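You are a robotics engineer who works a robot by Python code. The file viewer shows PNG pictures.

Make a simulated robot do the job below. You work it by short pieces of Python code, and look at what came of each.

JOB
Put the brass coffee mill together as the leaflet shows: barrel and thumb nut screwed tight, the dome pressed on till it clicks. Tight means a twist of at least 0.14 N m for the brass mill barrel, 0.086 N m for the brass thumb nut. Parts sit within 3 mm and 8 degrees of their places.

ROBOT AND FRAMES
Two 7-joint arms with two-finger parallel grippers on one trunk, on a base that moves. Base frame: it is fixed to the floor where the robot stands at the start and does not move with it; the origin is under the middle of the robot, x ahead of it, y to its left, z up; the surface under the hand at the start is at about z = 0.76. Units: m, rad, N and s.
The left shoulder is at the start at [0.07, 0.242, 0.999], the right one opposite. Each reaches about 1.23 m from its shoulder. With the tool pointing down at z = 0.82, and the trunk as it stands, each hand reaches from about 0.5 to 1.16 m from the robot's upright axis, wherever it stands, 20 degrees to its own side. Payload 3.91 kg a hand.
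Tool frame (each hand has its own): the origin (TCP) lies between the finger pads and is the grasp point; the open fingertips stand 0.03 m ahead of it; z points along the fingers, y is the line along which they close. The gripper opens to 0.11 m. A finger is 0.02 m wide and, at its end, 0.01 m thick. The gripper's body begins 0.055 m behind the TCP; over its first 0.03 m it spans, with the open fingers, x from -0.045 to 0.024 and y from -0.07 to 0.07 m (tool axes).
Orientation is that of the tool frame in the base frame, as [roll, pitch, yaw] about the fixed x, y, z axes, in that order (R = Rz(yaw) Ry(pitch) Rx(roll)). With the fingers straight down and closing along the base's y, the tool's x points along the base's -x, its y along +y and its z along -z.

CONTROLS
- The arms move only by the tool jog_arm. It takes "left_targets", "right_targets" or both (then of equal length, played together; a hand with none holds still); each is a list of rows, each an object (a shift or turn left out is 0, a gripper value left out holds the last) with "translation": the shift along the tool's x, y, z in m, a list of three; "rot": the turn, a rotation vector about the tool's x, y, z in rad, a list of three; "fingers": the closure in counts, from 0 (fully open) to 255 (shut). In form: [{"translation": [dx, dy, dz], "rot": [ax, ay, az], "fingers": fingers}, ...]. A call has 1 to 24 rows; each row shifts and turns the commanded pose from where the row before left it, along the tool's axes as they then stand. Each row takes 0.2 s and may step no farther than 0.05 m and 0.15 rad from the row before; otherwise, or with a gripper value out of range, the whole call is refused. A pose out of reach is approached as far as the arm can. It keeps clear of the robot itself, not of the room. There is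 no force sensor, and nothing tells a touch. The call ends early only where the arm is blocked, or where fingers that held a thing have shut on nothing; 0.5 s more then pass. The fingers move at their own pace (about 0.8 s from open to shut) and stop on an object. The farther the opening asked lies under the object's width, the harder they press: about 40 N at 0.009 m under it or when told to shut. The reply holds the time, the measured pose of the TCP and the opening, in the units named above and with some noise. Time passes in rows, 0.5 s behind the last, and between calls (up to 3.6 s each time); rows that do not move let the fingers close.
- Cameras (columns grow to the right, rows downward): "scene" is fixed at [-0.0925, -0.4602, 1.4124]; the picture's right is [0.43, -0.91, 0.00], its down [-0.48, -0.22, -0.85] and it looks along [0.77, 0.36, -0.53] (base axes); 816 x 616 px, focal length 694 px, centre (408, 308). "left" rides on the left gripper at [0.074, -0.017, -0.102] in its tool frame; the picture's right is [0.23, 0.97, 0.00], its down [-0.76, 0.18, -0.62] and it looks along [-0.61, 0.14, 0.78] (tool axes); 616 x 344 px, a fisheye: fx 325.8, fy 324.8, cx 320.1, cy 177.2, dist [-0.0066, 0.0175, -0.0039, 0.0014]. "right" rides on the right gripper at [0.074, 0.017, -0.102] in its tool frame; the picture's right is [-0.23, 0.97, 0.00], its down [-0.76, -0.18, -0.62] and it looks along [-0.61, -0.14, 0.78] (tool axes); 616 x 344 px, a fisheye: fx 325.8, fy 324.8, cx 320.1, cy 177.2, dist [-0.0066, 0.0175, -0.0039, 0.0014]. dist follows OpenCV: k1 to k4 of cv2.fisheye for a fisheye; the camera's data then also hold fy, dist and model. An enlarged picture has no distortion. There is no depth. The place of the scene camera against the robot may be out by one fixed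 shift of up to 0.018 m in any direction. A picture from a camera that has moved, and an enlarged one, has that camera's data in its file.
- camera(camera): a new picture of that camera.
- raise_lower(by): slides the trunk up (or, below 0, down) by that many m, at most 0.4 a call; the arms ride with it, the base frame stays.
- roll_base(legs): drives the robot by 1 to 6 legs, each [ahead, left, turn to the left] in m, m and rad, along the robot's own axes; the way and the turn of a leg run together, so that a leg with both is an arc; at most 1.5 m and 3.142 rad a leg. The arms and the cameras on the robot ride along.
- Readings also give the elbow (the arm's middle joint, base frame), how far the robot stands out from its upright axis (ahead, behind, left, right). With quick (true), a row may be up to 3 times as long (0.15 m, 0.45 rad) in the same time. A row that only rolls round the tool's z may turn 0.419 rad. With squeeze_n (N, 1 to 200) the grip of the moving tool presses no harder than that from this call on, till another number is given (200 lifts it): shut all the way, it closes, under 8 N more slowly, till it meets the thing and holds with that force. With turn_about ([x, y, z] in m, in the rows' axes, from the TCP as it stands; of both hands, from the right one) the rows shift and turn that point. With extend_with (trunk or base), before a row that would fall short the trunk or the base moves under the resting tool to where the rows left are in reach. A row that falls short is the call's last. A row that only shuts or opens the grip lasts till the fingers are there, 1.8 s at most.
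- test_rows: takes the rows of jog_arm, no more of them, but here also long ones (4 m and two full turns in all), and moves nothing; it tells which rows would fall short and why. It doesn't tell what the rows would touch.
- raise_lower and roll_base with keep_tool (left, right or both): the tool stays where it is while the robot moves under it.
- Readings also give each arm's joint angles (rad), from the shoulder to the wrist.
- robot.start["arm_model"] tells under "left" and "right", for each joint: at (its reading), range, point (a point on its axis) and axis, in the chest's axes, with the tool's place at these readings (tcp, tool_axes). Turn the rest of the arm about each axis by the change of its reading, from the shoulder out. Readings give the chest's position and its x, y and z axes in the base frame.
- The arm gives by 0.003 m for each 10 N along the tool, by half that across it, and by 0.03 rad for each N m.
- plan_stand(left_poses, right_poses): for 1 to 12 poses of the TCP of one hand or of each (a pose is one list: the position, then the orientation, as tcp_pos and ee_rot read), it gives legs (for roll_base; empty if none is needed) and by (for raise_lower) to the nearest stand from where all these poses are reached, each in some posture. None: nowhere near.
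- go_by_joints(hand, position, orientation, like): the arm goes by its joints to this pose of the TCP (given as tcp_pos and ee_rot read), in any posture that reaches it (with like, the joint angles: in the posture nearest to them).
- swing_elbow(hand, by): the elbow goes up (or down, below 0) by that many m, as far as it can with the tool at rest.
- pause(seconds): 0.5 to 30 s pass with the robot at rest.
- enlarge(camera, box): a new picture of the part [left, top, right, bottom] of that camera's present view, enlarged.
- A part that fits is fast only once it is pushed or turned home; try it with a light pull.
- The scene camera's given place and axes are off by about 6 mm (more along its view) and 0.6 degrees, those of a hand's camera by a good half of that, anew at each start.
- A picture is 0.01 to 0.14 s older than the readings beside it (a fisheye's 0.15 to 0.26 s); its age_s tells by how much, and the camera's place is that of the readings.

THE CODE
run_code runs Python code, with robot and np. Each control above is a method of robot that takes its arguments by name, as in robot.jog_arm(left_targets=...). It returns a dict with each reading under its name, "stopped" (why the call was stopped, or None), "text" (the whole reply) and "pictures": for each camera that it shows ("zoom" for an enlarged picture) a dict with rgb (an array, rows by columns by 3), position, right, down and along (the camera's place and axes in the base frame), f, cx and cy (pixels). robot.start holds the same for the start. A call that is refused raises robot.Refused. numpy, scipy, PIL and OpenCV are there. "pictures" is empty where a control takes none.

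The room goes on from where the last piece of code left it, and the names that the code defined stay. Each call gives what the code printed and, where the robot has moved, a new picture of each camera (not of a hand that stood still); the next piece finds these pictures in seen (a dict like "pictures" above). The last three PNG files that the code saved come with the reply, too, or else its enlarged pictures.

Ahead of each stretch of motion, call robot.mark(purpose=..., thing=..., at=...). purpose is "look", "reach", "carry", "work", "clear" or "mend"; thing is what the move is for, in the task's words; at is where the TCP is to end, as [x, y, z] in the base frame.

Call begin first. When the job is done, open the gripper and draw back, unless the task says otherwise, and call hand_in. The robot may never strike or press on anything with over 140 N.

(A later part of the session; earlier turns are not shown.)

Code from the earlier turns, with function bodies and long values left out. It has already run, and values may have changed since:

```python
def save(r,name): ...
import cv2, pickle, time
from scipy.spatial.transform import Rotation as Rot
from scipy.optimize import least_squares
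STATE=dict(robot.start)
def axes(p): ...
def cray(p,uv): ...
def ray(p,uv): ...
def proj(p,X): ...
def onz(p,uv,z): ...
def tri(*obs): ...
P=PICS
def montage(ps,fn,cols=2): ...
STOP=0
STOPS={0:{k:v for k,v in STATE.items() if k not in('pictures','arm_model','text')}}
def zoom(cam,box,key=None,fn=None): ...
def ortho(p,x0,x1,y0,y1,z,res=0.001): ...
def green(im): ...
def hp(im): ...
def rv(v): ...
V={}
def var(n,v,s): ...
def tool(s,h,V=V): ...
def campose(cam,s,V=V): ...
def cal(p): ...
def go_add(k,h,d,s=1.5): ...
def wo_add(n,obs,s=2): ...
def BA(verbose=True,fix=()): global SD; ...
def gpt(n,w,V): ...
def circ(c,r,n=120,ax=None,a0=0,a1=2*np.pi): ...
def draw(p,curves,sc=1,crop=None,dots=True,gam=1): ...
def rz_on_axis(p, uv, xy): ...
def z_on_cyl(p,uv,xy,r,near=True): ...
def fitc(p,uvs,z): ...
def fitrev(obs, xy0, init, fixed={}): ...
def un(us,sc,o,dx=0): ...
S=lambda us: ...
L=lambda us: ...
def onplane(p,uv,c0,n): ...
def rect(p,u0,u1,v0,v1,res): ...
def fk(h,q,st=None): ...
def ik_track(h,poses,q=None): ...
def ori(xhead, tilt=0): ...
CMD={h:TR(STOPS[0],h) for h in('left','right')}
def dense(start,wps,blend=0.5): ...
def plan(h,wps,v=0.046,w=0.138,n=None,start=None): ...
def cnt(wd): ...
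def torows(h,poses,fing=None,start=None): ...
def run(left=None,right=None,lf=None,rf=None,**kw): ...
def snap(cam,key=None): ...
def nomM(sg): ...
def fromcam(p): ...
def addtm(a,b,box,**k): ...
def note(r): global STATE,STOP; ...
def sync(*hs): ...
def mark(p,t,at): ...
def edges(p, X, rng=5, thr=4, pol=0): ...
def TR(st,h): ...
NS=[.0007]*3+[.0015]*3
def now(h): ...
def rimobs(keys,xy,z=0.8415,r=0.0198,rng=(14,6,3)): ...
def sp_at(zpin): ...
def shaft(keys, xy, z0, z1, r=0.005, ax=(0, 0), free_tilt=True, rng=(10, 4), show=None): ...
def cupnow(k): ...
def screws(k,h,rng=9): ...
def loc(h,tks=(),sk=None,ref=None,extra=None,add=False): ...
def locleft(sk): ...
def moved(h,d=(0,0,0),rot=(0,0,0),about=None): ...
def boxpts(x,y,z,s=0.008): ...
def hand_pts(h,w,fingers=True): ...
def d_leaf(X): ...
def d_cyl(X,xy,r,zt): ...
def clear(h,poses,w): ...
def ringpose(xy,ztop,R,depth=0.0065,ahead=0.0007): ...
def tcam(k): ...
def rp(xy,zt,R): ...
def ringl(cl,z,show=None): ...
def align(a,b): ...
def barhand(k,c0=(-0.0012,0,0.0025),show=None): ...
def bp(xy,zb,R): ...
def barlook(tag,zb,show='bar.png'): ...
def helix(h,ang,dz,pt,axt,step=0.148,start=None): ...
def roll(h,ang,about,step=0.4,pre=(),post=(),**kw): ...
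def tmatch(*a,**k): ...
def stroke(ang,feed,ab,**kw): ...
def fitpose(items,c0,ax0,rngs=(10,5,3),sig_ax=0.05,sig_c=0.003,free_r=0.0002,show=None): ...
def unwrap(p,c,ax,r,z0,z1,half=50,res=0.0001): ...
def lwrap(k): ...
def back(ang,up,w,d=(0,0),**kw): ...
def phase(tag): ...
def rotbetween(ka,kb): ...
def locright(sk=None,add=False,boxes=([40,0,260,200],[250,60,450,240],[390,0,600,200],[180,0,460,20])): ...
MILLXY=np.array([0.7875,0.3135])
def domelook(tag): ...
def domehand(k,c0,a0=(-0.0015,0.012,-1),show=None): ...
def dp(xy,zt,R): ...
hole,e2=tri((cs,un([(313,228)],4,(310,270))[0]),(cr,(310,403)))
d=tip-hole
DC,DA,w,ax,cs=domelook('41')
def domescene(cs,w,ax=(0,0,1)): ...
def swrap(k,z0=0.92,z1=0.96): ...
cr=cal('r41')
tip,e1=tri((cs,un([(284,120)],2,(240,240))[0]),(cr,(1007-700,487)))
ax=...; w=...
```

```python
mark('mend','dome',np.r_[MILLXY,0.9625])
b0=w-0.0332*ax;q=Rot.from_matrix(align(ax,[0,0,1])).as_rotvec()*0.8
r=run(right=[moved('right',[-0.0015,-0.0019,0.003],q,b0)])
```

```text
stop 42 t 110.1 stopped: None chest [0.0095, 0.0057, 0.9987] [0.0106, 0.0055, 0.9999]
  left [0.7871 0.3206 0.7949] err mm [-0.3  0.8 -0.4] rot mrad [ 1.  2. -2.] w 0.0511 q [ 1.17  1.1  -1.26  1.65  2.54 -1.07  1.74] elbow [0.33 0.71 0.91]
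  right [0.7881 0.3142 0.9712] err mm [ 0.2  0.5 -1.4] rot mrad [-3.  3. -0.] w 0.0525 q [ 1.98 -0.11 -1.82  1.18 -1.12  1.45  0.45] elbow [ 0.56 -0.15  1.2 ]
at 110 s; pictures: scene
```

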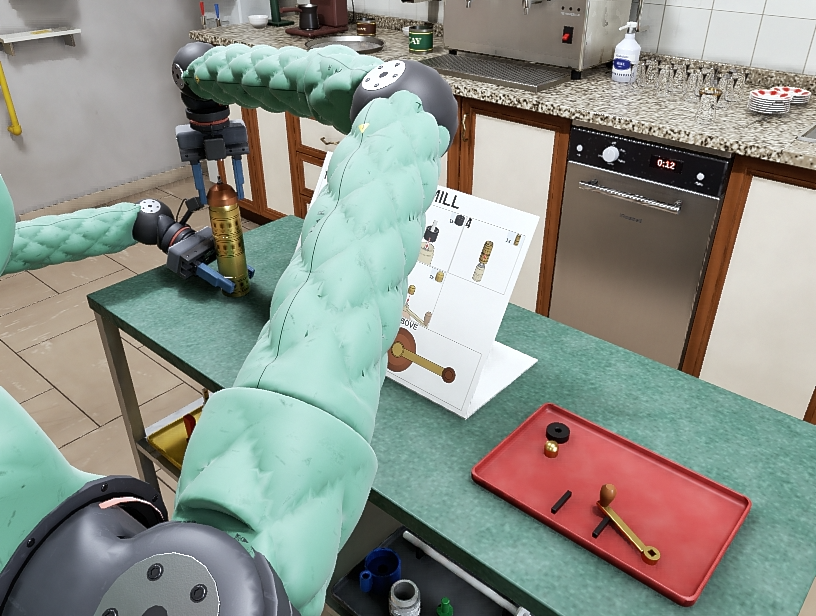

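```python
def domelook(tag):
    global DC,DA
    zoom('scene',[155,125,291,228],'s'+tag);zoom('right',[225,60,395,230],'r'+tag)
    DC,DA=domehand('r'+tag,DC,DA);locright();t,R=now('right');w=t+R@DC;ax=R@DA;cs=cal('s'+tag);cr=cal('r'+tag)
    w,ax=fitpose([(cs,0.019,-0.0069,140,300,0),(cs,0.0268,-0.021,150,290,0),(cs,0.0267,-0.0332,150,290,0),(cr,0.019,-0.0069,0,360,0),(cr,0.0268,-0.021,-10,110,0),(cr,0.0267,-0.0332,0,100,0)],w,ax,rngs=(10,6,3),free_r=0.00003);print('bottom',w-0.0332*ax)
    montage([draw(cs,[],2,(240,240,560,548)),P['r'+tag],swrap('s'+tag)],'d%s.png'%tag,3);return w,ax
w,ax=domelook('42')
```

```text
centre [ 0.0012  0.0005 -0.0005] axis [ 0.0967  0.0156 -0.9952] dr mm [ 0.03 -0.   -0.03  0.02] inl 0.9 [69, 67, 22, 14]
loc right [0.7883 0.3154 0.9708] d [ 0.3  1.2 -0.4 -2.2  1.  -0.9] n 77 0 rms 0.28
centre [0.7896 0.3159 0.9713] axis [0.0631 0.0484 0.9968] dr mm [ 0.    0.01 -0.01 -0.01 -0.02  0.01] inl 0.95 [31, 21, 28, 67, 24, 15]
bottom [0.7875 0.3143 0.9382]
at 110 s; pictures: none, as the robot has not moved
```

View /workdir/runs/start0/d42.png

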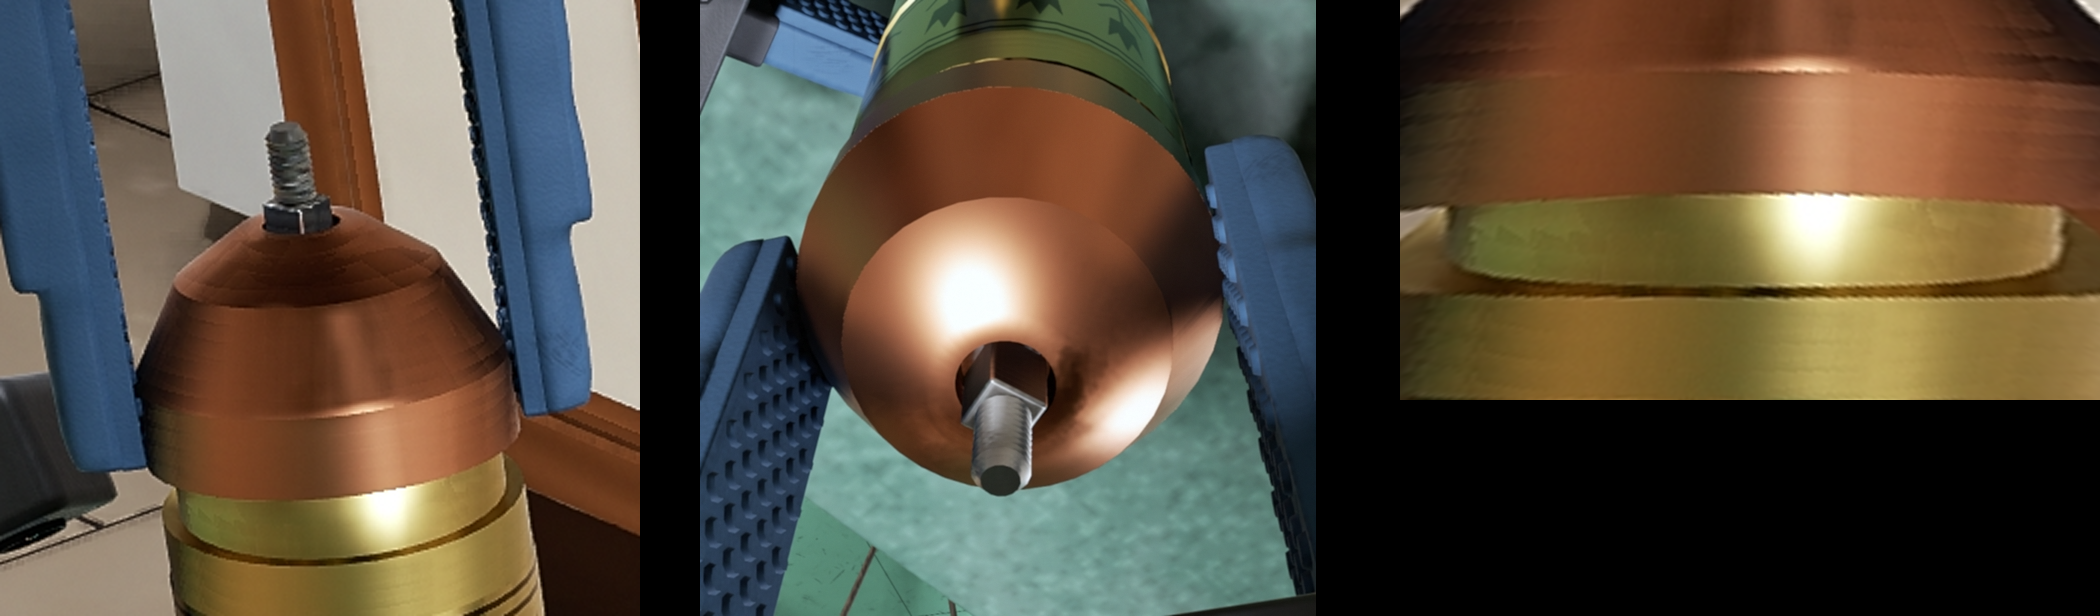

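```python
b0=w-0.0332*ax;q=Rot.from_matrix(align(ax,[0,0,1])).as_rotvec();d=np.array([0.7871,0.3131,0.9406])-b0;print(d,q)
r=run(right=[moved('right',d*[0.5,0.5,0.7],q*0.5,b0),moved('right',d,q,b0)])
```

```text
[-0.0004 -0.0012  0.0024] [ 0.0484 -0.0632  0.    ]
stop 43 t 110.7 stopped: None chest [0.0094, 0.0054, 0.9988] [0.0105, 0.0052, 0.9999]
  left [0.787  0.3204 0.7949] err mm [-0.5  0.6 -0.4] rot mrad [1. 1. 1.] w 0.0511 q [ 1.17  1.1  -1.26  1.65  2.54 -1.07  1.74] elbow [0.33 0.71 0.9 ]
  right [0.7846 0.3109 0.9736] err mm [-0.7 -0.  -1.3] rot mrad [ 3.  7. -1.] w 0.0525 q [ 1.99 -0.07 -1.81  1.25 -1.16  1.37  0.49] elbow [ 0.57 -0.16  1.21]
at 111 s; pictures: scene, right
```

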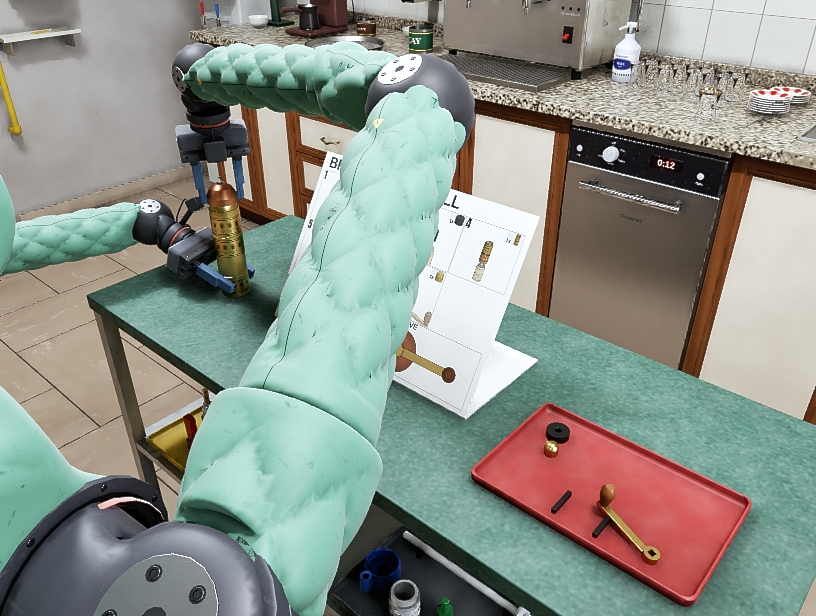

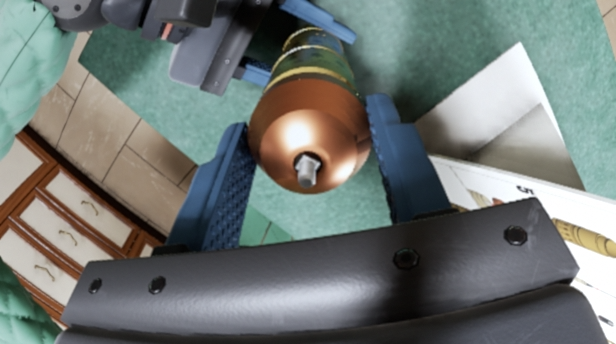

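```python
w,ax=domelook('43')
zoom('right',[250,0,380,110],'rb43');crb=cal('rb43');cs=cal('s43')
bt,_=fitpose([(cs,0.026,-0.01,140,300,0),(crb,0.026,-0.01,0,100,0)],[0.7873,0.3133,0.9401],[0,0,1],rngs=(6,4,3),sig_ax=1e-4,free_r=0.00003,sig_c=0.001)
```

```text
centre [ 0.0012  0.0004 -0.0003] axis [ 0.1014  0.018  -0.9947] dr mm [ 0.03  0.01 -0.01 -0.  ] inl 0.93 [72, 67, 22, 19]
loc right [0.7825 0.31   0.9737] d [ -2.1  -0.9   0.1 -10.8   3.5   0.7] n 47 0 rms 0.98
centre [0.7841 0.3107 0.9749] axis [0.013  0.0107 0.9999] dr mm [ 0.    0.   -0.03 -0.15 -0.1  -0.03] inl 0.98 [31, 25, 28, 66, 24, 20]
bottom [0.7836 0.3103 0.9417]
centre [0.7869 0.3129 0.9402] axis [-0.  0.  1.] dr mm [0. 0.] inl 0.94 [32, 12]
at 111 s; pictures: none, as the robot has not moved
```

View /workdir/runs/start0/d43.png

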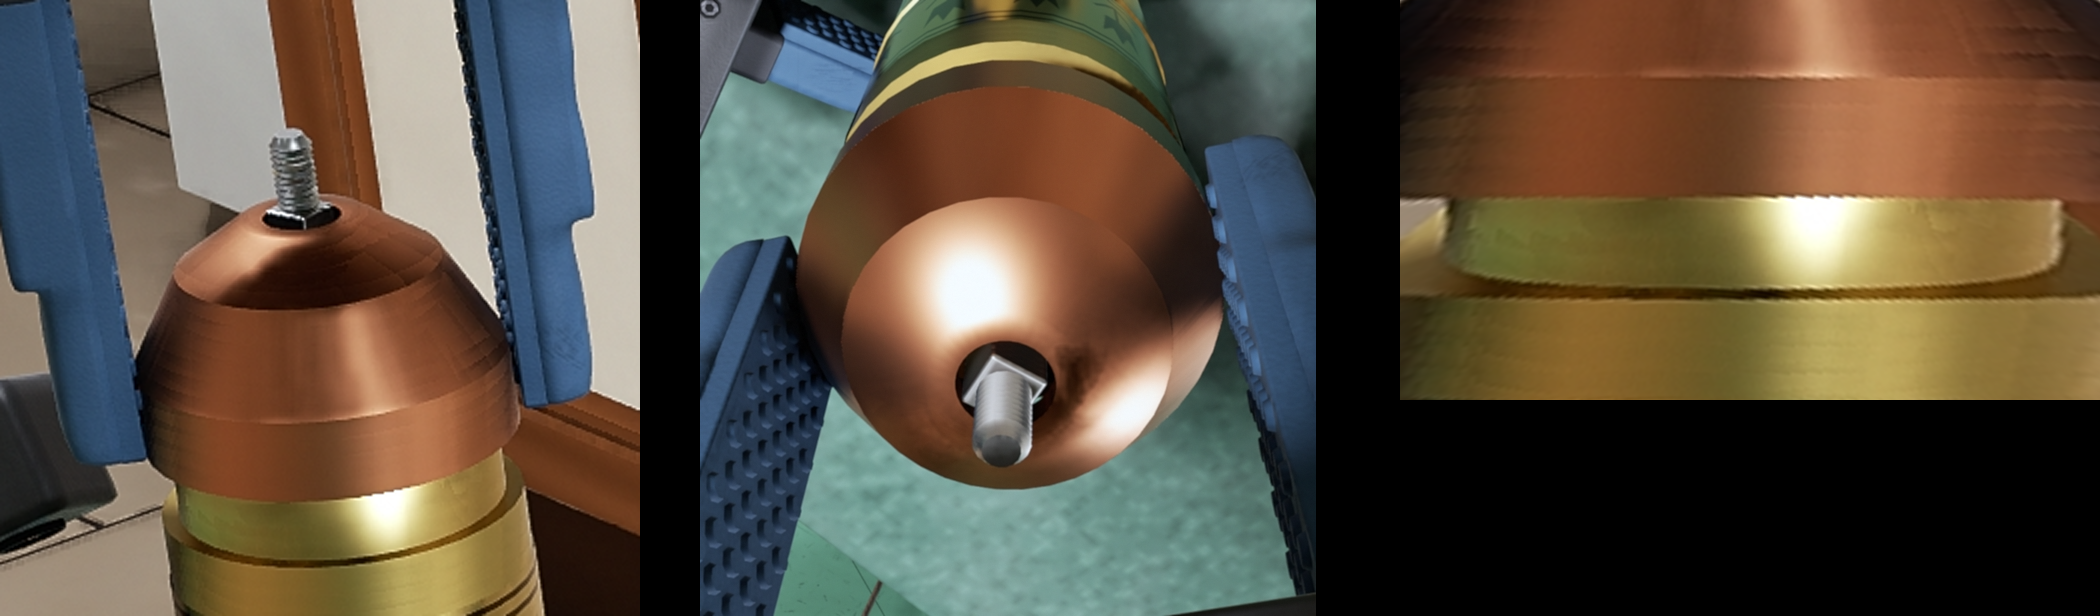

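```python
def circres(o,M_,D,c,A,r_,dz,f):
    o=(o-c)@A;d=(D@M_.T)@A;s=(dz-o[2])/d[:,2];Q=(o+d*s[:,None])[:,:2];n=Q/np.linalg.norm(Q,axis=1)[:,None]
    k=np.abs(d[:,2])/np.hypot(d[:,2],(d[:,:2]*n).sum(1));return (np.linalg.norm(Q,axis=1)-r_)*k/s*f/0.7
def relfit(held,hc,ha,fixed,fc,rngs=(10,5,3),show=None):
    # held/fixed: (pic key,r,dz,a0,a1,pol), world angles; solves the right hand's pose error and the fixed part's xy
    key=('n',STOP,'right');var(key,[0]*6,NS);x=np.zeros(9);fc=np.array(fc,float)
    def geo(x):
        U=dict(V);U[key]=x[:6];t,R=tool(STOP,'right',U)
        return U,[(t+R@hc,align([0,0,1],R@ha))]*len(held)+[(fc+x[6:],np.eye(3))]*len(fixed)
    it=held+fixed
    for g_ in rngs:
        U,G=geo(x);V[key]=x[:6].copy();E=[]
        for (k,r_,dz,a0,a1,pol),(c,A) in zip(it,G):
            p=cal(k);e=edges(p,circ([0,0,dz],r_,max(8,int(abs(a1-a0)/5)),None,np.radians(a0),np.radians(a1))@A.T+c,g_ if p['cam']!='scene' else max(2,g_*0.6),pol=pol);E.append(cray(p,e) if len(e) else np.zeros((0,3)))
        def f(x):
            U,G=geo(x);r=[x[:6]/NS,x[6:]/[0.0007,0.0007,0.0002]]
            for (k,r_,dz,*_),(c,A),D in zip(it,G,E):
                e=circres(*campose(P[k]['cam'],STOP,U),D,c,A,r_,dz,P[k]['f']);h=g_/2;r.append(np.sign(e)*h*np.sqrt(np.log1p((e/h)**2)))
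            return np.concatenate(r)
        s=least_squares(f,x,x_scale=1e-3);x=s.x
    V[key]=x[:6].copy();U,G=geo(x);print('d',(x*1e3).round(1),'inl',(np.abs(s.fun)<1.5).mean().round(2),[len(e) for e in E]);print('held',G[0][0],G[0][1][:,2],'fixed',G[-1][0])
    if show:
        ims={}
        for (k,r_,dz,a0,a1,pol),(c,A) in zip(it,G): ims.setdefault(k,[]).append(circ([0,0,dz],r_,30,None,np.radians(a0),np.radians(a1))@A.T+c)
        montage([draw(cal(k),cs) for k,cs in ims.items()],show,len(ims))
    return G[0][0],G[0][1][:,2],G[-1][0]
def domerel(tag):
    s,rb='s'+tag,'rb'+tag
    w,ax,bt=relfit([(s,0.019,-0.0069,140,300,0),(s,0.0268,-0.021,150,290,0),(s,0.0267,-0.0332,150,290,0)],DC,DA,[(s,0.026,-0.01,140,300,0),(rb,0.026,-0.01,25,110,0)],[0.7872,0.3132,0.9401],show='rel.png')
    print('bottom-neck',(w-0.0332*ax-bt)*1e3);return w,ax,bt
w,ax,bt=domerel('43')
```

```text
d [-0.6  0.   0.7  2.2  1.4  0.2  0.4 -0.1 -0.2] inl 0.98 [31, 25, 28, 32, 16]
held [0.7851 0.3114 0.9747] [-0.0002 -0.0056  1.    ] fixed [0.7876 0.3131 0.9399]
bottom-neck [-2.4276 -1.491   1.5946]
at 111 s; pictures: rel.png
```

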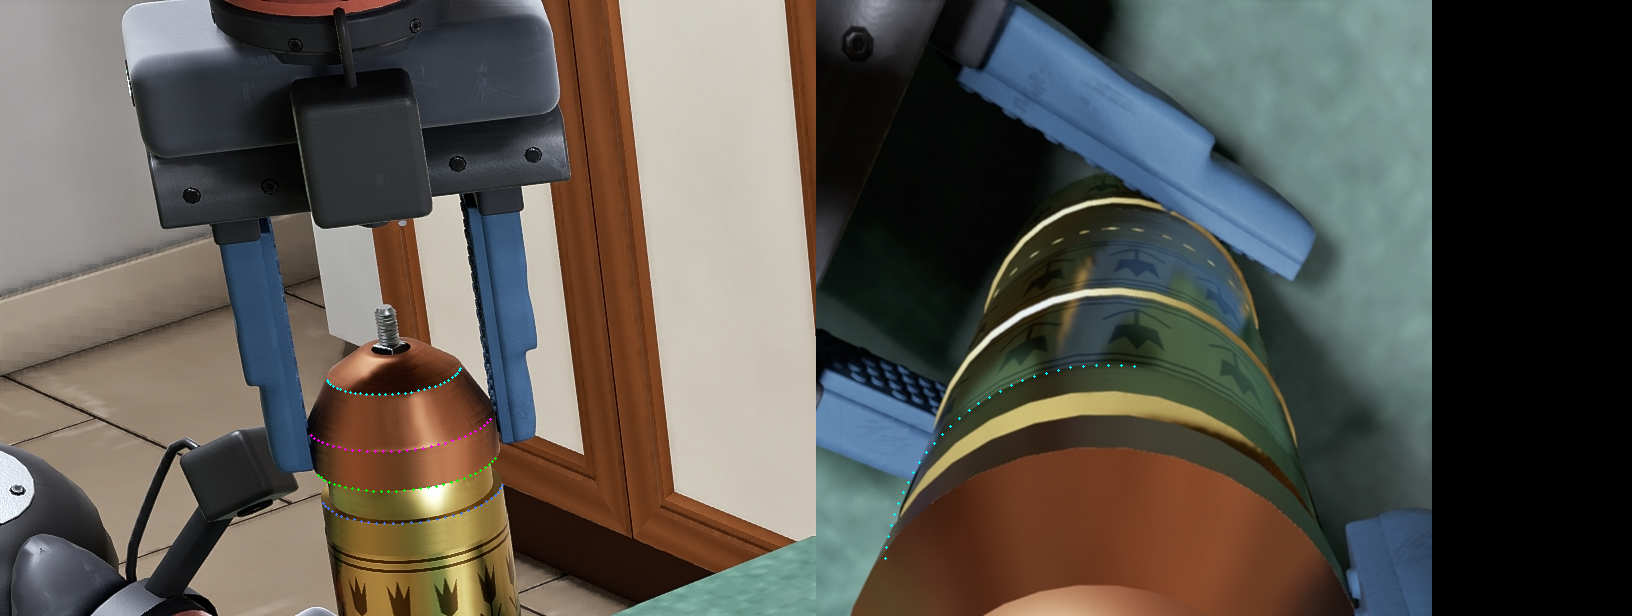

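```python
print(P['rb43']['position'],P['right@43']['position'],STATE['right_tcp_pos'],STOPS[43]['right_cp'][0])
def domerel(tag):
    s,rb='s'+tag,'rb'+tag
    w,ax,bt=relfit([(s,0.019,-0.0069,140,300,0),(s,0.0268,-0.021,150,290,0),(s,0.0267,-0.0332,150,290,0)],DC,DA,[(s,0.026,-0.01,140,300,0),(rb,0.026,-0.01,25,100,1)],[0.7872,0.3132,0.9401],rngs=(30,10,5,3),show='rel.png')
    print('bottom-neck',(w-0.0332*ax-bt)*1e3);return w,ax,bt
V[('n',43,'right')][:]=0
c=np.array([0.7872,0.3132,0])
montage([draw(cal(k),[circ(c+[0,0,z],r_,80) for z,r_ in((0.9301,0.026),(0.8801,0.0268),(0.83,0.026),(0.9401,0.023))]) for k in('rb40','rb41','rb43')],'rel.png',3)
```

```text
[0.8398 0.3439 1.0838] [0.8398 0.3439 1.0838] [0.7854, 0.3102, 0.9729] [0.7837 0.3116 0.9743]
at 111 s; pictures: rel.png
```

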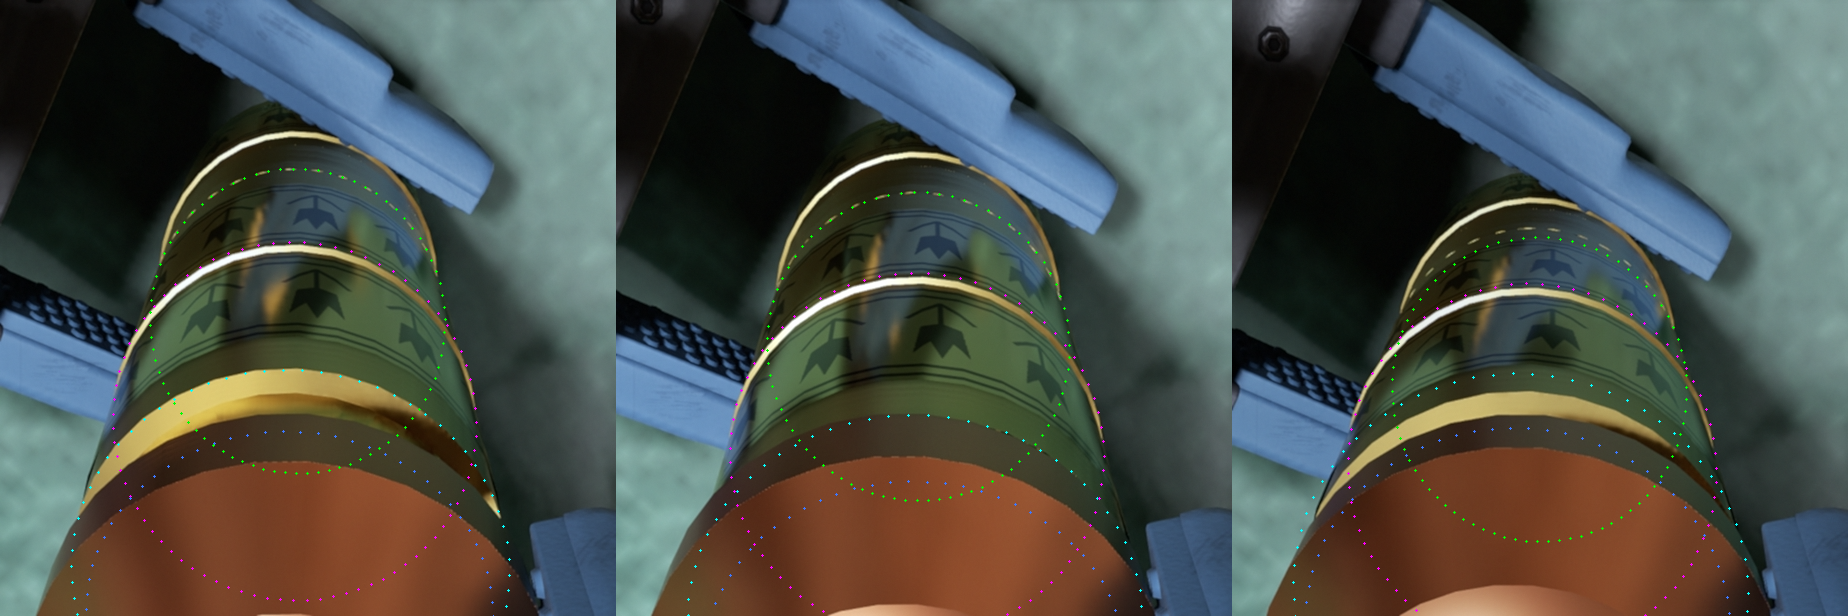

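```python
def rest(s=0.5): note(robot.pause(seconds=s))
rest();w,ax=domelook('44');zoom('right',[250,0,380,110],'rb44')
montage([draw(cal(k),[circ(c+[0,0,z],r_,80) for z,r_ in((0.9301,0.026),(0.8801,0.0268),(0.83,0.026))]) for k in('rb44','s44')],'rel.png',2)
```

```text
stop 44 t 111.2 stopped: None chest [0.0094, 0.0057, 0.9988] [0.0105, 0.0055, 0.9999]
  left [0.7871 0.3206 0.7949] err mm [-0.4  0.8 -0.4] rot mrad [1. 1. 1.] w 0.0511 q [ 1.17  1.1  -1.26  1.65  2.54 -1.07  1.74] elbow [0.33 0.71 0.9 ]
  right [0.7849 0.311  0.973 ] err mm [-0.4  0.1 -1.9] rot mrad [ 2. 10. -0.] w 0.0525 q [ 1.99 -0.07 -1.81  1.25 -1.16  1.37  0.49] elbow [ 0.57 -0.16  1.21]
centre [ 0.0012  0.0005 -0.0004] axis [ 0.1016  0.0175 -0.9947] dr mm [ 0.03  0.   -0.01 -0.  ] inl 0.92 [69, 67, 22, 19]
loc right [0.7854 0.3122 0.9734] d [ 0.5  1.2  0.4  1.1 -0.5  0.2] n 75 0 rms 0.26
centre [0.7865 0.3127 0.974 ] axis [ 0.0033 -0.0045  1.    ] dr mm [ 0.01  0.01 -0.02 -0.02 -0.02  0.  ] inl 0.98 [31, 24, 28, 66, 24, 20]
bottom [0.7864 0.3128 0.9408]
at 111 s; pictures: scene, rel.png
```

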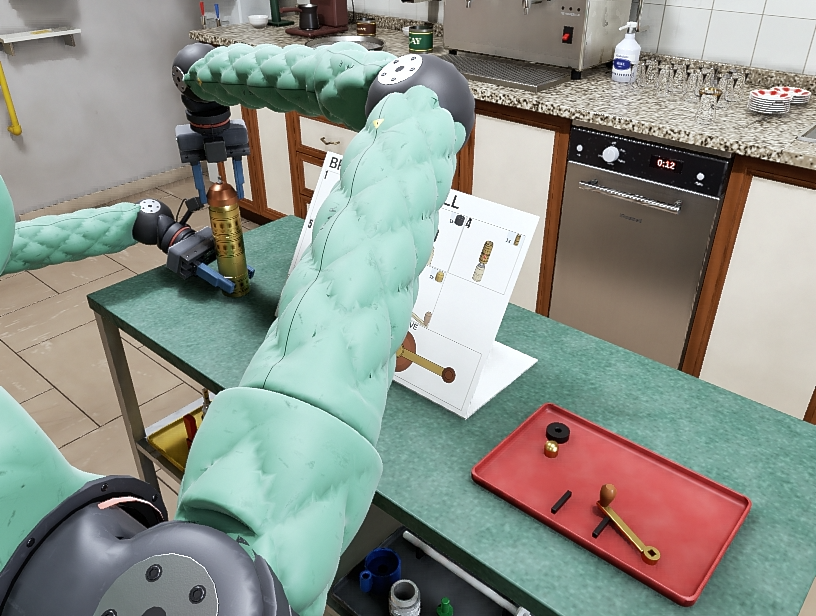

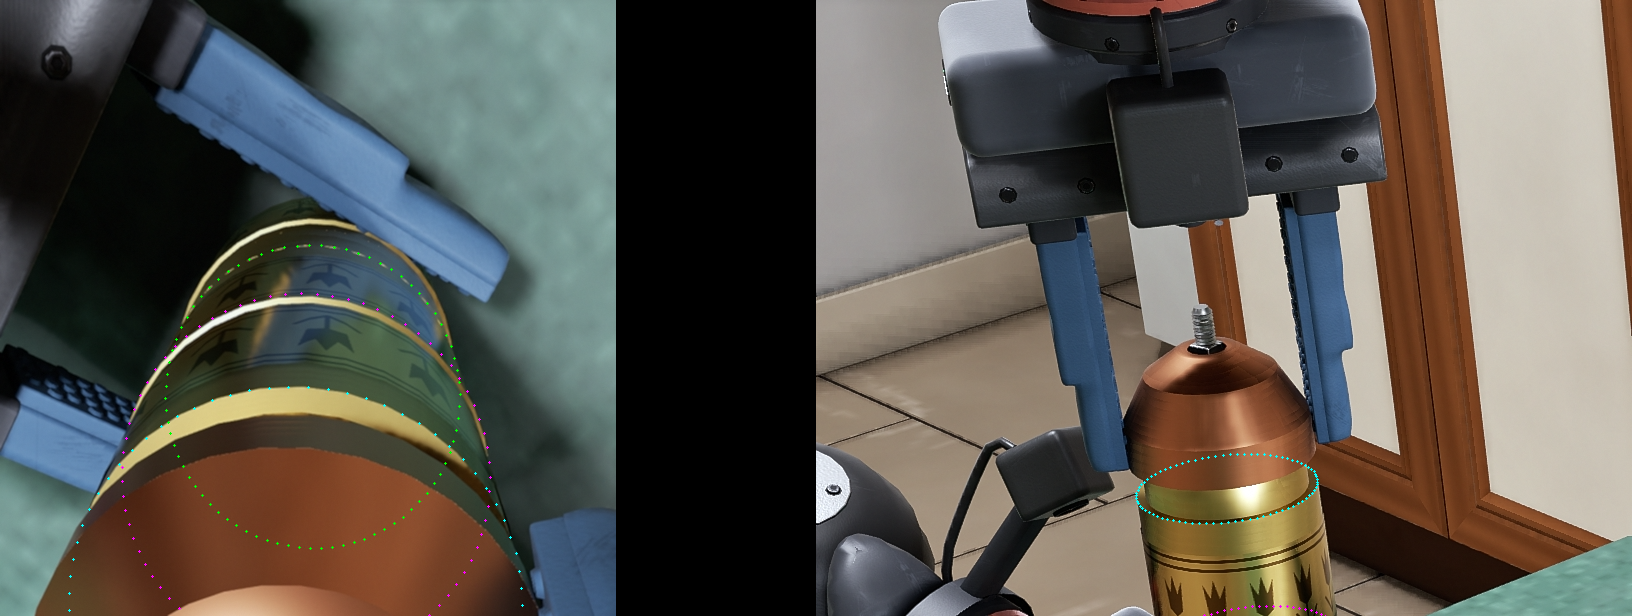

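```python
w,ax,bt=domerel('44');d=bt-(w-0.0332*ax)
mark('work','dome',np.r_[MILLXY,0.9625])
if np.abs(d[:2]).max()<0.0012: r=run(right=[moved('right',[d[0],d[1],-z]) for z in(0.0005,0.003,0.007,0.007)])
```

```text
d [ 0.5  1.   0.6  0.8  0.3  0.  -0.2 -0.2  0. ] inl 1.0 [31, 24, 28, 32, 13]
held [0.7864 0.3124 0.9741] [ 0.0007 -0.0033  1.    ] fixed [0.787  0.313  0.9401]
bottom-neck [-0.6196 -0.4938  0.7684]
stop 45 t 112.1 stopped: None chest [0.0095, 0.0057, 0.9988] [0.0106, 0.0055, 0.9999]
  left [0.7871 0.3205 0.7949] err mm [-0.3  0.7 -0.4] rot mrad [1. 1. 1.] w 0.0511 q [ 1.17  1.1  -1.26  1.65  2.54 -1.07  1.74] elbow [0.33 0.71 0.9 ]
  right [0.7855 0.3117 0.9663] err mm [-0.4  0.3 -1.6] rot mrad [ 2. 10. -1.] w 0.0525 q [ 1.98 -0.07 -1.82  1.25 -1.17  1.36  0.49] elbow [ 0.57 -0.17  1.2 ]
at 112 s; pictures: scene, right, rel.png
```

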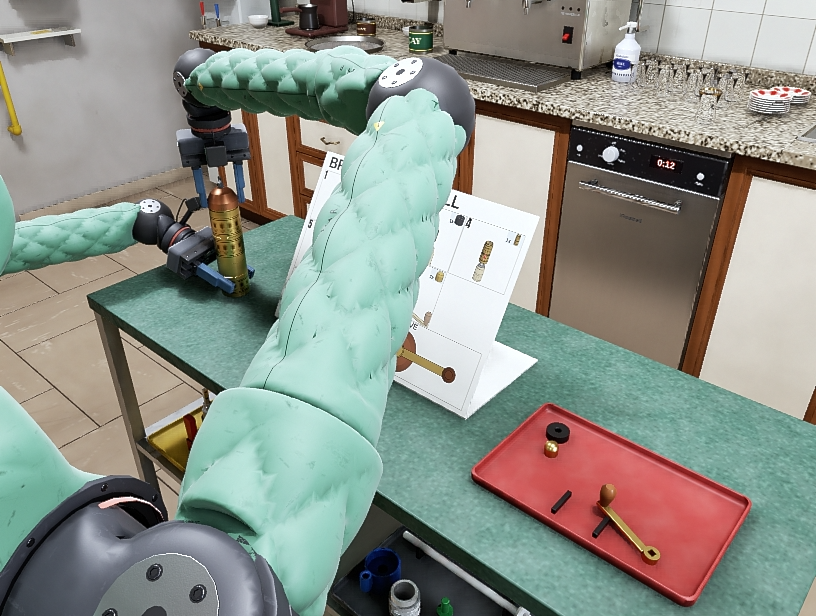

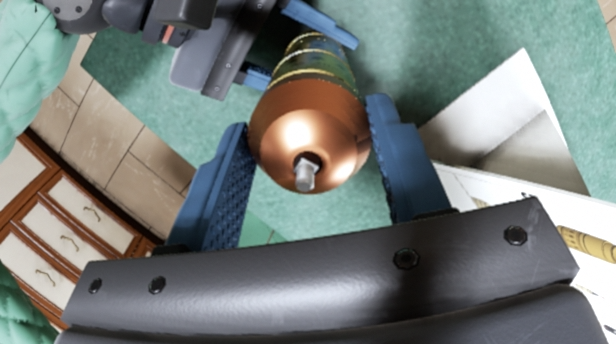

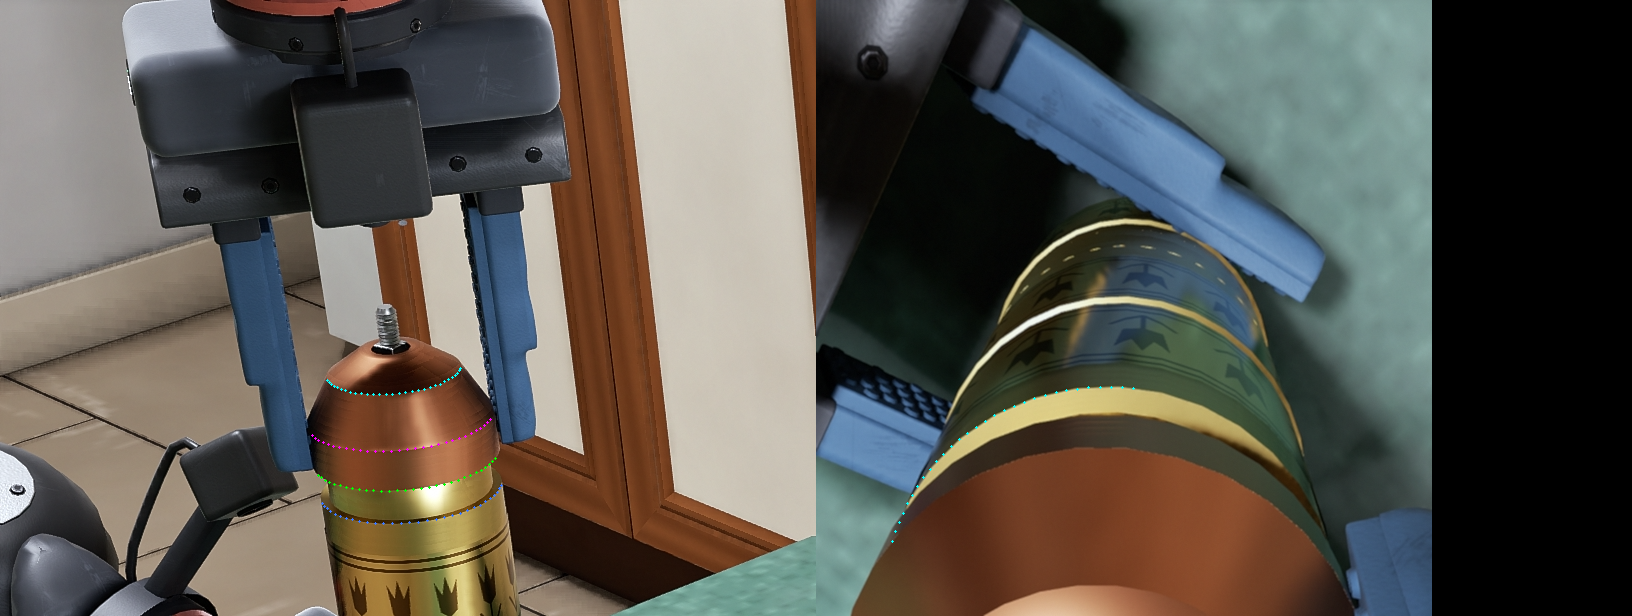

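```python
w,ax=domelook('45');print(CMD['right'][0]-now('right')[0])
```

```text
centre [ 0.0012  0.0004 -0.0004] axis [ 0.1015  0.0175 -0.9947] dr mm [ 0.04 -0.   -0.   -0.01] inl 0.92 [67, 69, 22, 19]
loc right [0.7859 0.3121 0.9696] d [ 0.4  0.4  3.2  2.1 -0.2  0.5] n 70 0 rms 0.45
centre [0.7869 0.3125 0.9697] axis [ 0.0003 -0.0061  1.    ] dr mm [-0.    0.01  0.    0.05  0.03  0.02] inl 0.91 [10, 8, 2, 68, 24, 20]
bottom [0.7869 0.3127 0.9365]
[-0.     -0.0007 -0.0016]
at 112 s; pictures: none, as the robot has not moved
```

View /workdir/runs/start0/d45.png

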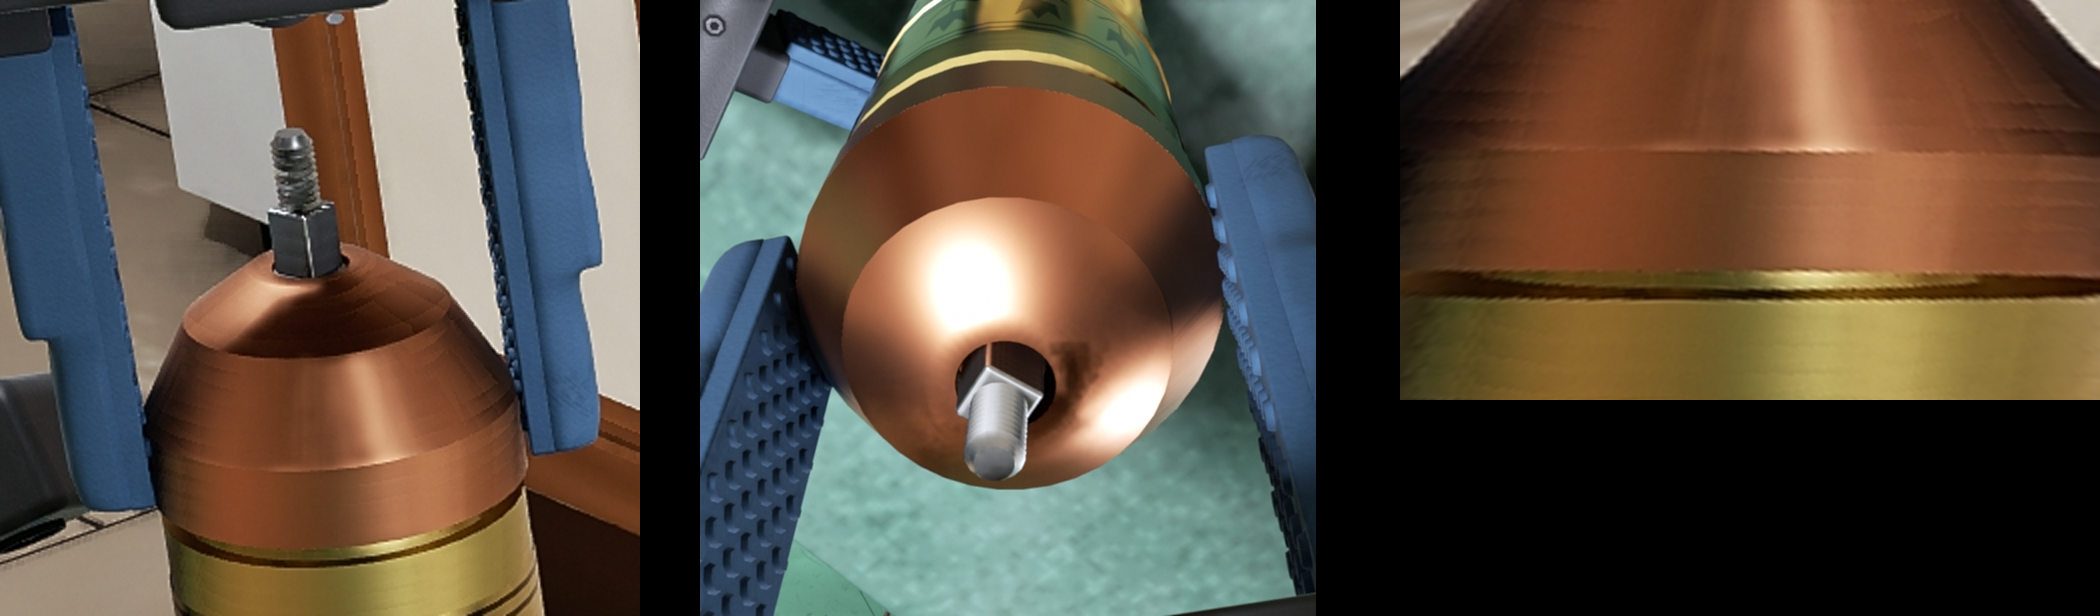

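```python
C45=CMD['right'];r=run(right=[moved('right',[0.0001,0.0003,-z]) for z in(0.004,0.008,0.0105,0.0105)])
def quick(tag):
    zoom('scene',[155,125,291,228],'s'+tag);zoom('right',[225,60,395,230],'r'+tag);print(domehand('r'+tag,DC,DA))
    return [draw(P['s'+tag],[],2,(240,240,560,548)),P['r'+tag],swrap('s'+tag)]
montage(quick('46'),'d46.png',3)
```

```text
stop 46 t 113.0 stopped: None chest [0.0078, 0.0055, 0.9997] [0.0094, 0.005, 0.9999]
  left [0.7869 0.3205 0.7948] err mm [-0.5  0.7 -0.5] rot mrad [-2. -1.  1.] w 0.0511 q [ 1.17  1.1  -1.26  1.65  2.55 -1.07  1.73] elbow [0.33 0.71 0.9 ]
  right [0.7849 0.3122 0.9636] err mm [-1.1  0.4  6.2] rot mrad [ 2.  3. -1.] w 0.0525 q [ 1.98 -0.08 -1.82  1.25 -1.17  1.36  0.49] elbow [ 0.57 -0.17  1.21]
centre [ 0.0012  0.0005 -0.0004] axis [ 0.1045  0.0204 -0.9943] dr mm [ 0.   -0.02 -0.01  0.02] inl 0.91 [57, 67, 22, 15]
(array([ 0.0012,  0.0005, -0.0004]), array([ 0.1045,  0.0204, -0.9943]))
at 113 s; pictures: scene
```

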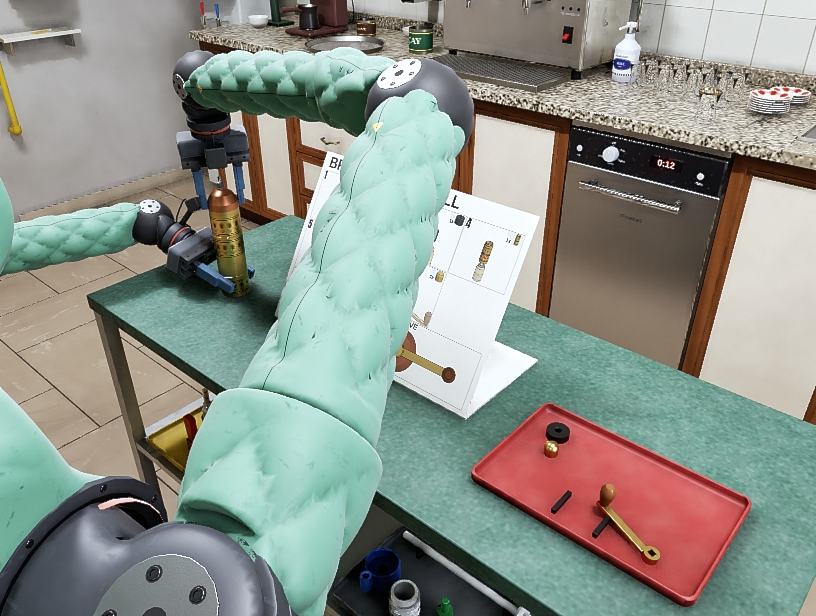

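View /workdir/runs/start0/d46.png

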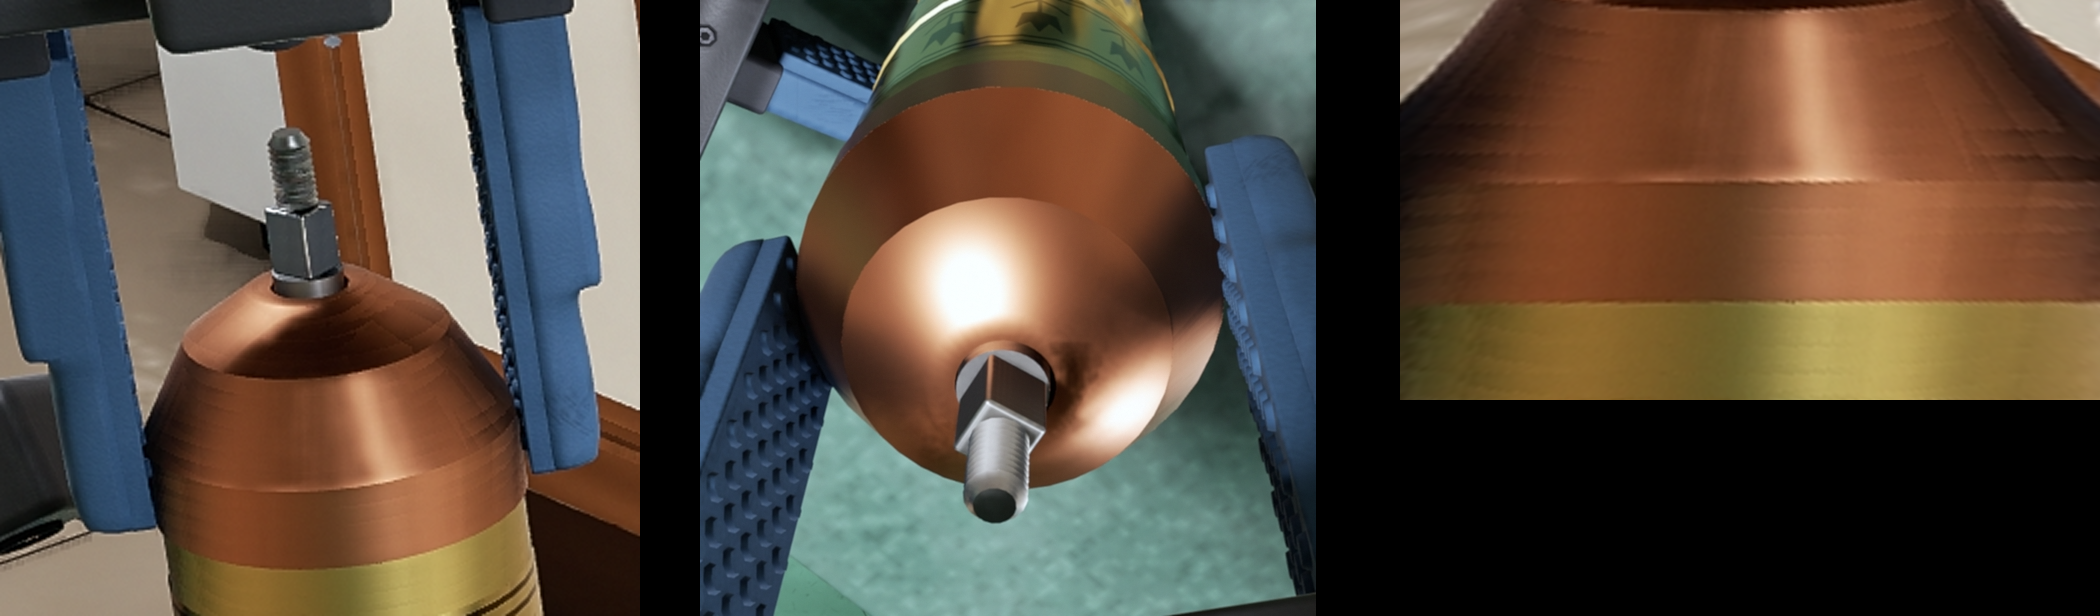

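```python
r=run(right=[moved('right',[0,0,z]) for z in(0.006,0.0088,0.0088)])
montage(quick('47'),'d47.png',3)
```

```text
stop 47 t 113.9 stopped: None chest [0.0111, 0.0043, 0.9999] [0.0107, 0.0055, 0.9999]
  left [0.7873 0.3206 0.7949] err mm [-0.1  0.8 -0.4] rot mrad [ 0.  3. -0.] w 0.0511 q [ 1.17  1.1  -1.26  1.65  2.54 -1.08  1.74] elbow [0.33 0.71 0.9 ]
  right [0.7859 0.3127 0.9632] err mm [-0.1  1.  -3. ] rot mrad [3. 6. 1.] w 0.0525 q [ 1.98 -0.07 -1.82  1.25 -1.17  1.36  0.49] elbow [ 0.57 -0.16  1.2 ]
centre [ 0.0012  0.0005 -0.0004] axis [ 0.1052  0.0202 -0.9942] dr mm [ 0.01 -0.01 -0.    0.01] inl 0.9 [58, 67, 22, 16]
(array([ 0.0012,  0.0005, -0.0004]), array([ 0.1052,  0.0202, -0.9942]))
at 114 s; pictures: scene
```

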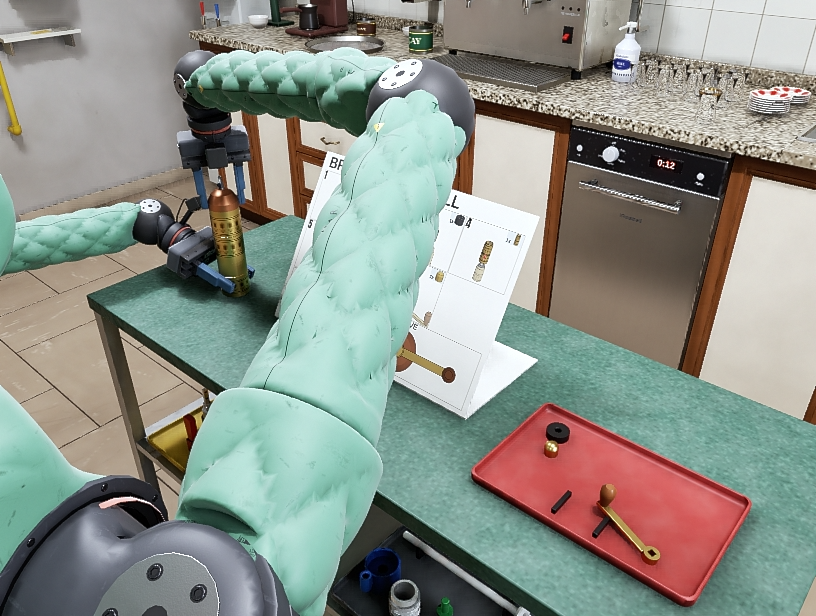

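View /workdir/runs/start0/d47.png

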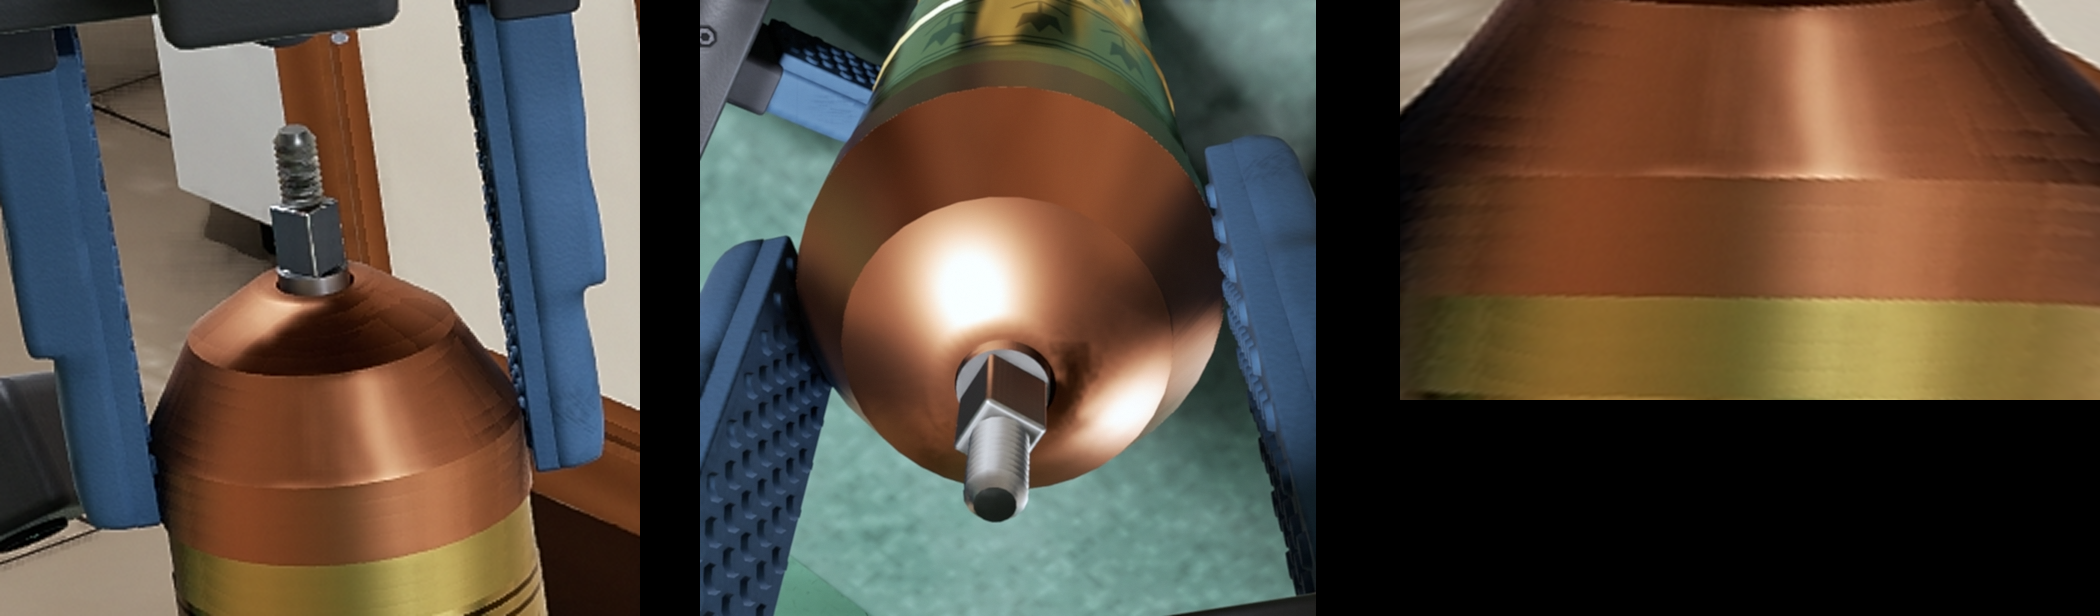

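```python
t,R=CMD['right'];mark('clear','dome',t+[0,0,0.066])
r=run(right=[(t,R),(t,R)],rf={0:cnt(0.064)})
q=quick('48');montage([draw(P['s47'],[],2,(240,140,560,548)),draw(P['s48'],[],2,(240,140,560,548)),q[1]],'d48.png',3)
def shift(ka,kb,box):
    a,b=[P[k]['rgb'][box[1]:box[3],box[0]:box[2]].astype(np.float32).mean(2) for k in(ka,kb)];W=np.eye(2,3,dtype=np.float32);cv2.findTransformECC(a,b,W,cv2.MOTION_TRANSLATION);return W[:,2]
print('hand',shift('s47','s48',(170,60,560,240)),'dome',shift('s47','s48',(340,380,480,560)))
```

```text
stop 48 t 114.7 stopped: None chest [0.0109, 0.0043, 1.0] [0.0105, 0.0055, 0.9999]
  left [0.787  0.3205 0.7949] err mm [-0.4  0.7 -0.4] rot mrad [ 0.  1. -1.] w 0.0511 q [ 1.17  1.1  -1.26  1.65  2.54 -1.07  1.74] elbow [0.33 0.71 0.91]
  right [0.786  0.3127 0.9655] err mm [-0.   1.  -0.7] rot mrad [1. 6. 0.] w 0.0634 q [ 1.98 -0.08 -1.82  1.25 -1.17  1.36  0.49] elbow [ 0.57 -0.17  1.2 ]
centre [ 0.0005 -0.0004  0.0016] axis [ 0.0712 -0.0033 -0.9975] dr mm [-0.21  0.03  0.07 -0.06] inl 0.8 [62, 58, 22, 17]
(array([ 0.0005, -0.0004,  0.0016]), array([ 0.0712, -0.0033, -0.9975]))
hand [-1.0736 -5.0106] dome [-1.011   1.3026]
at 115 s; pictures: scene, right, d48.png
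```

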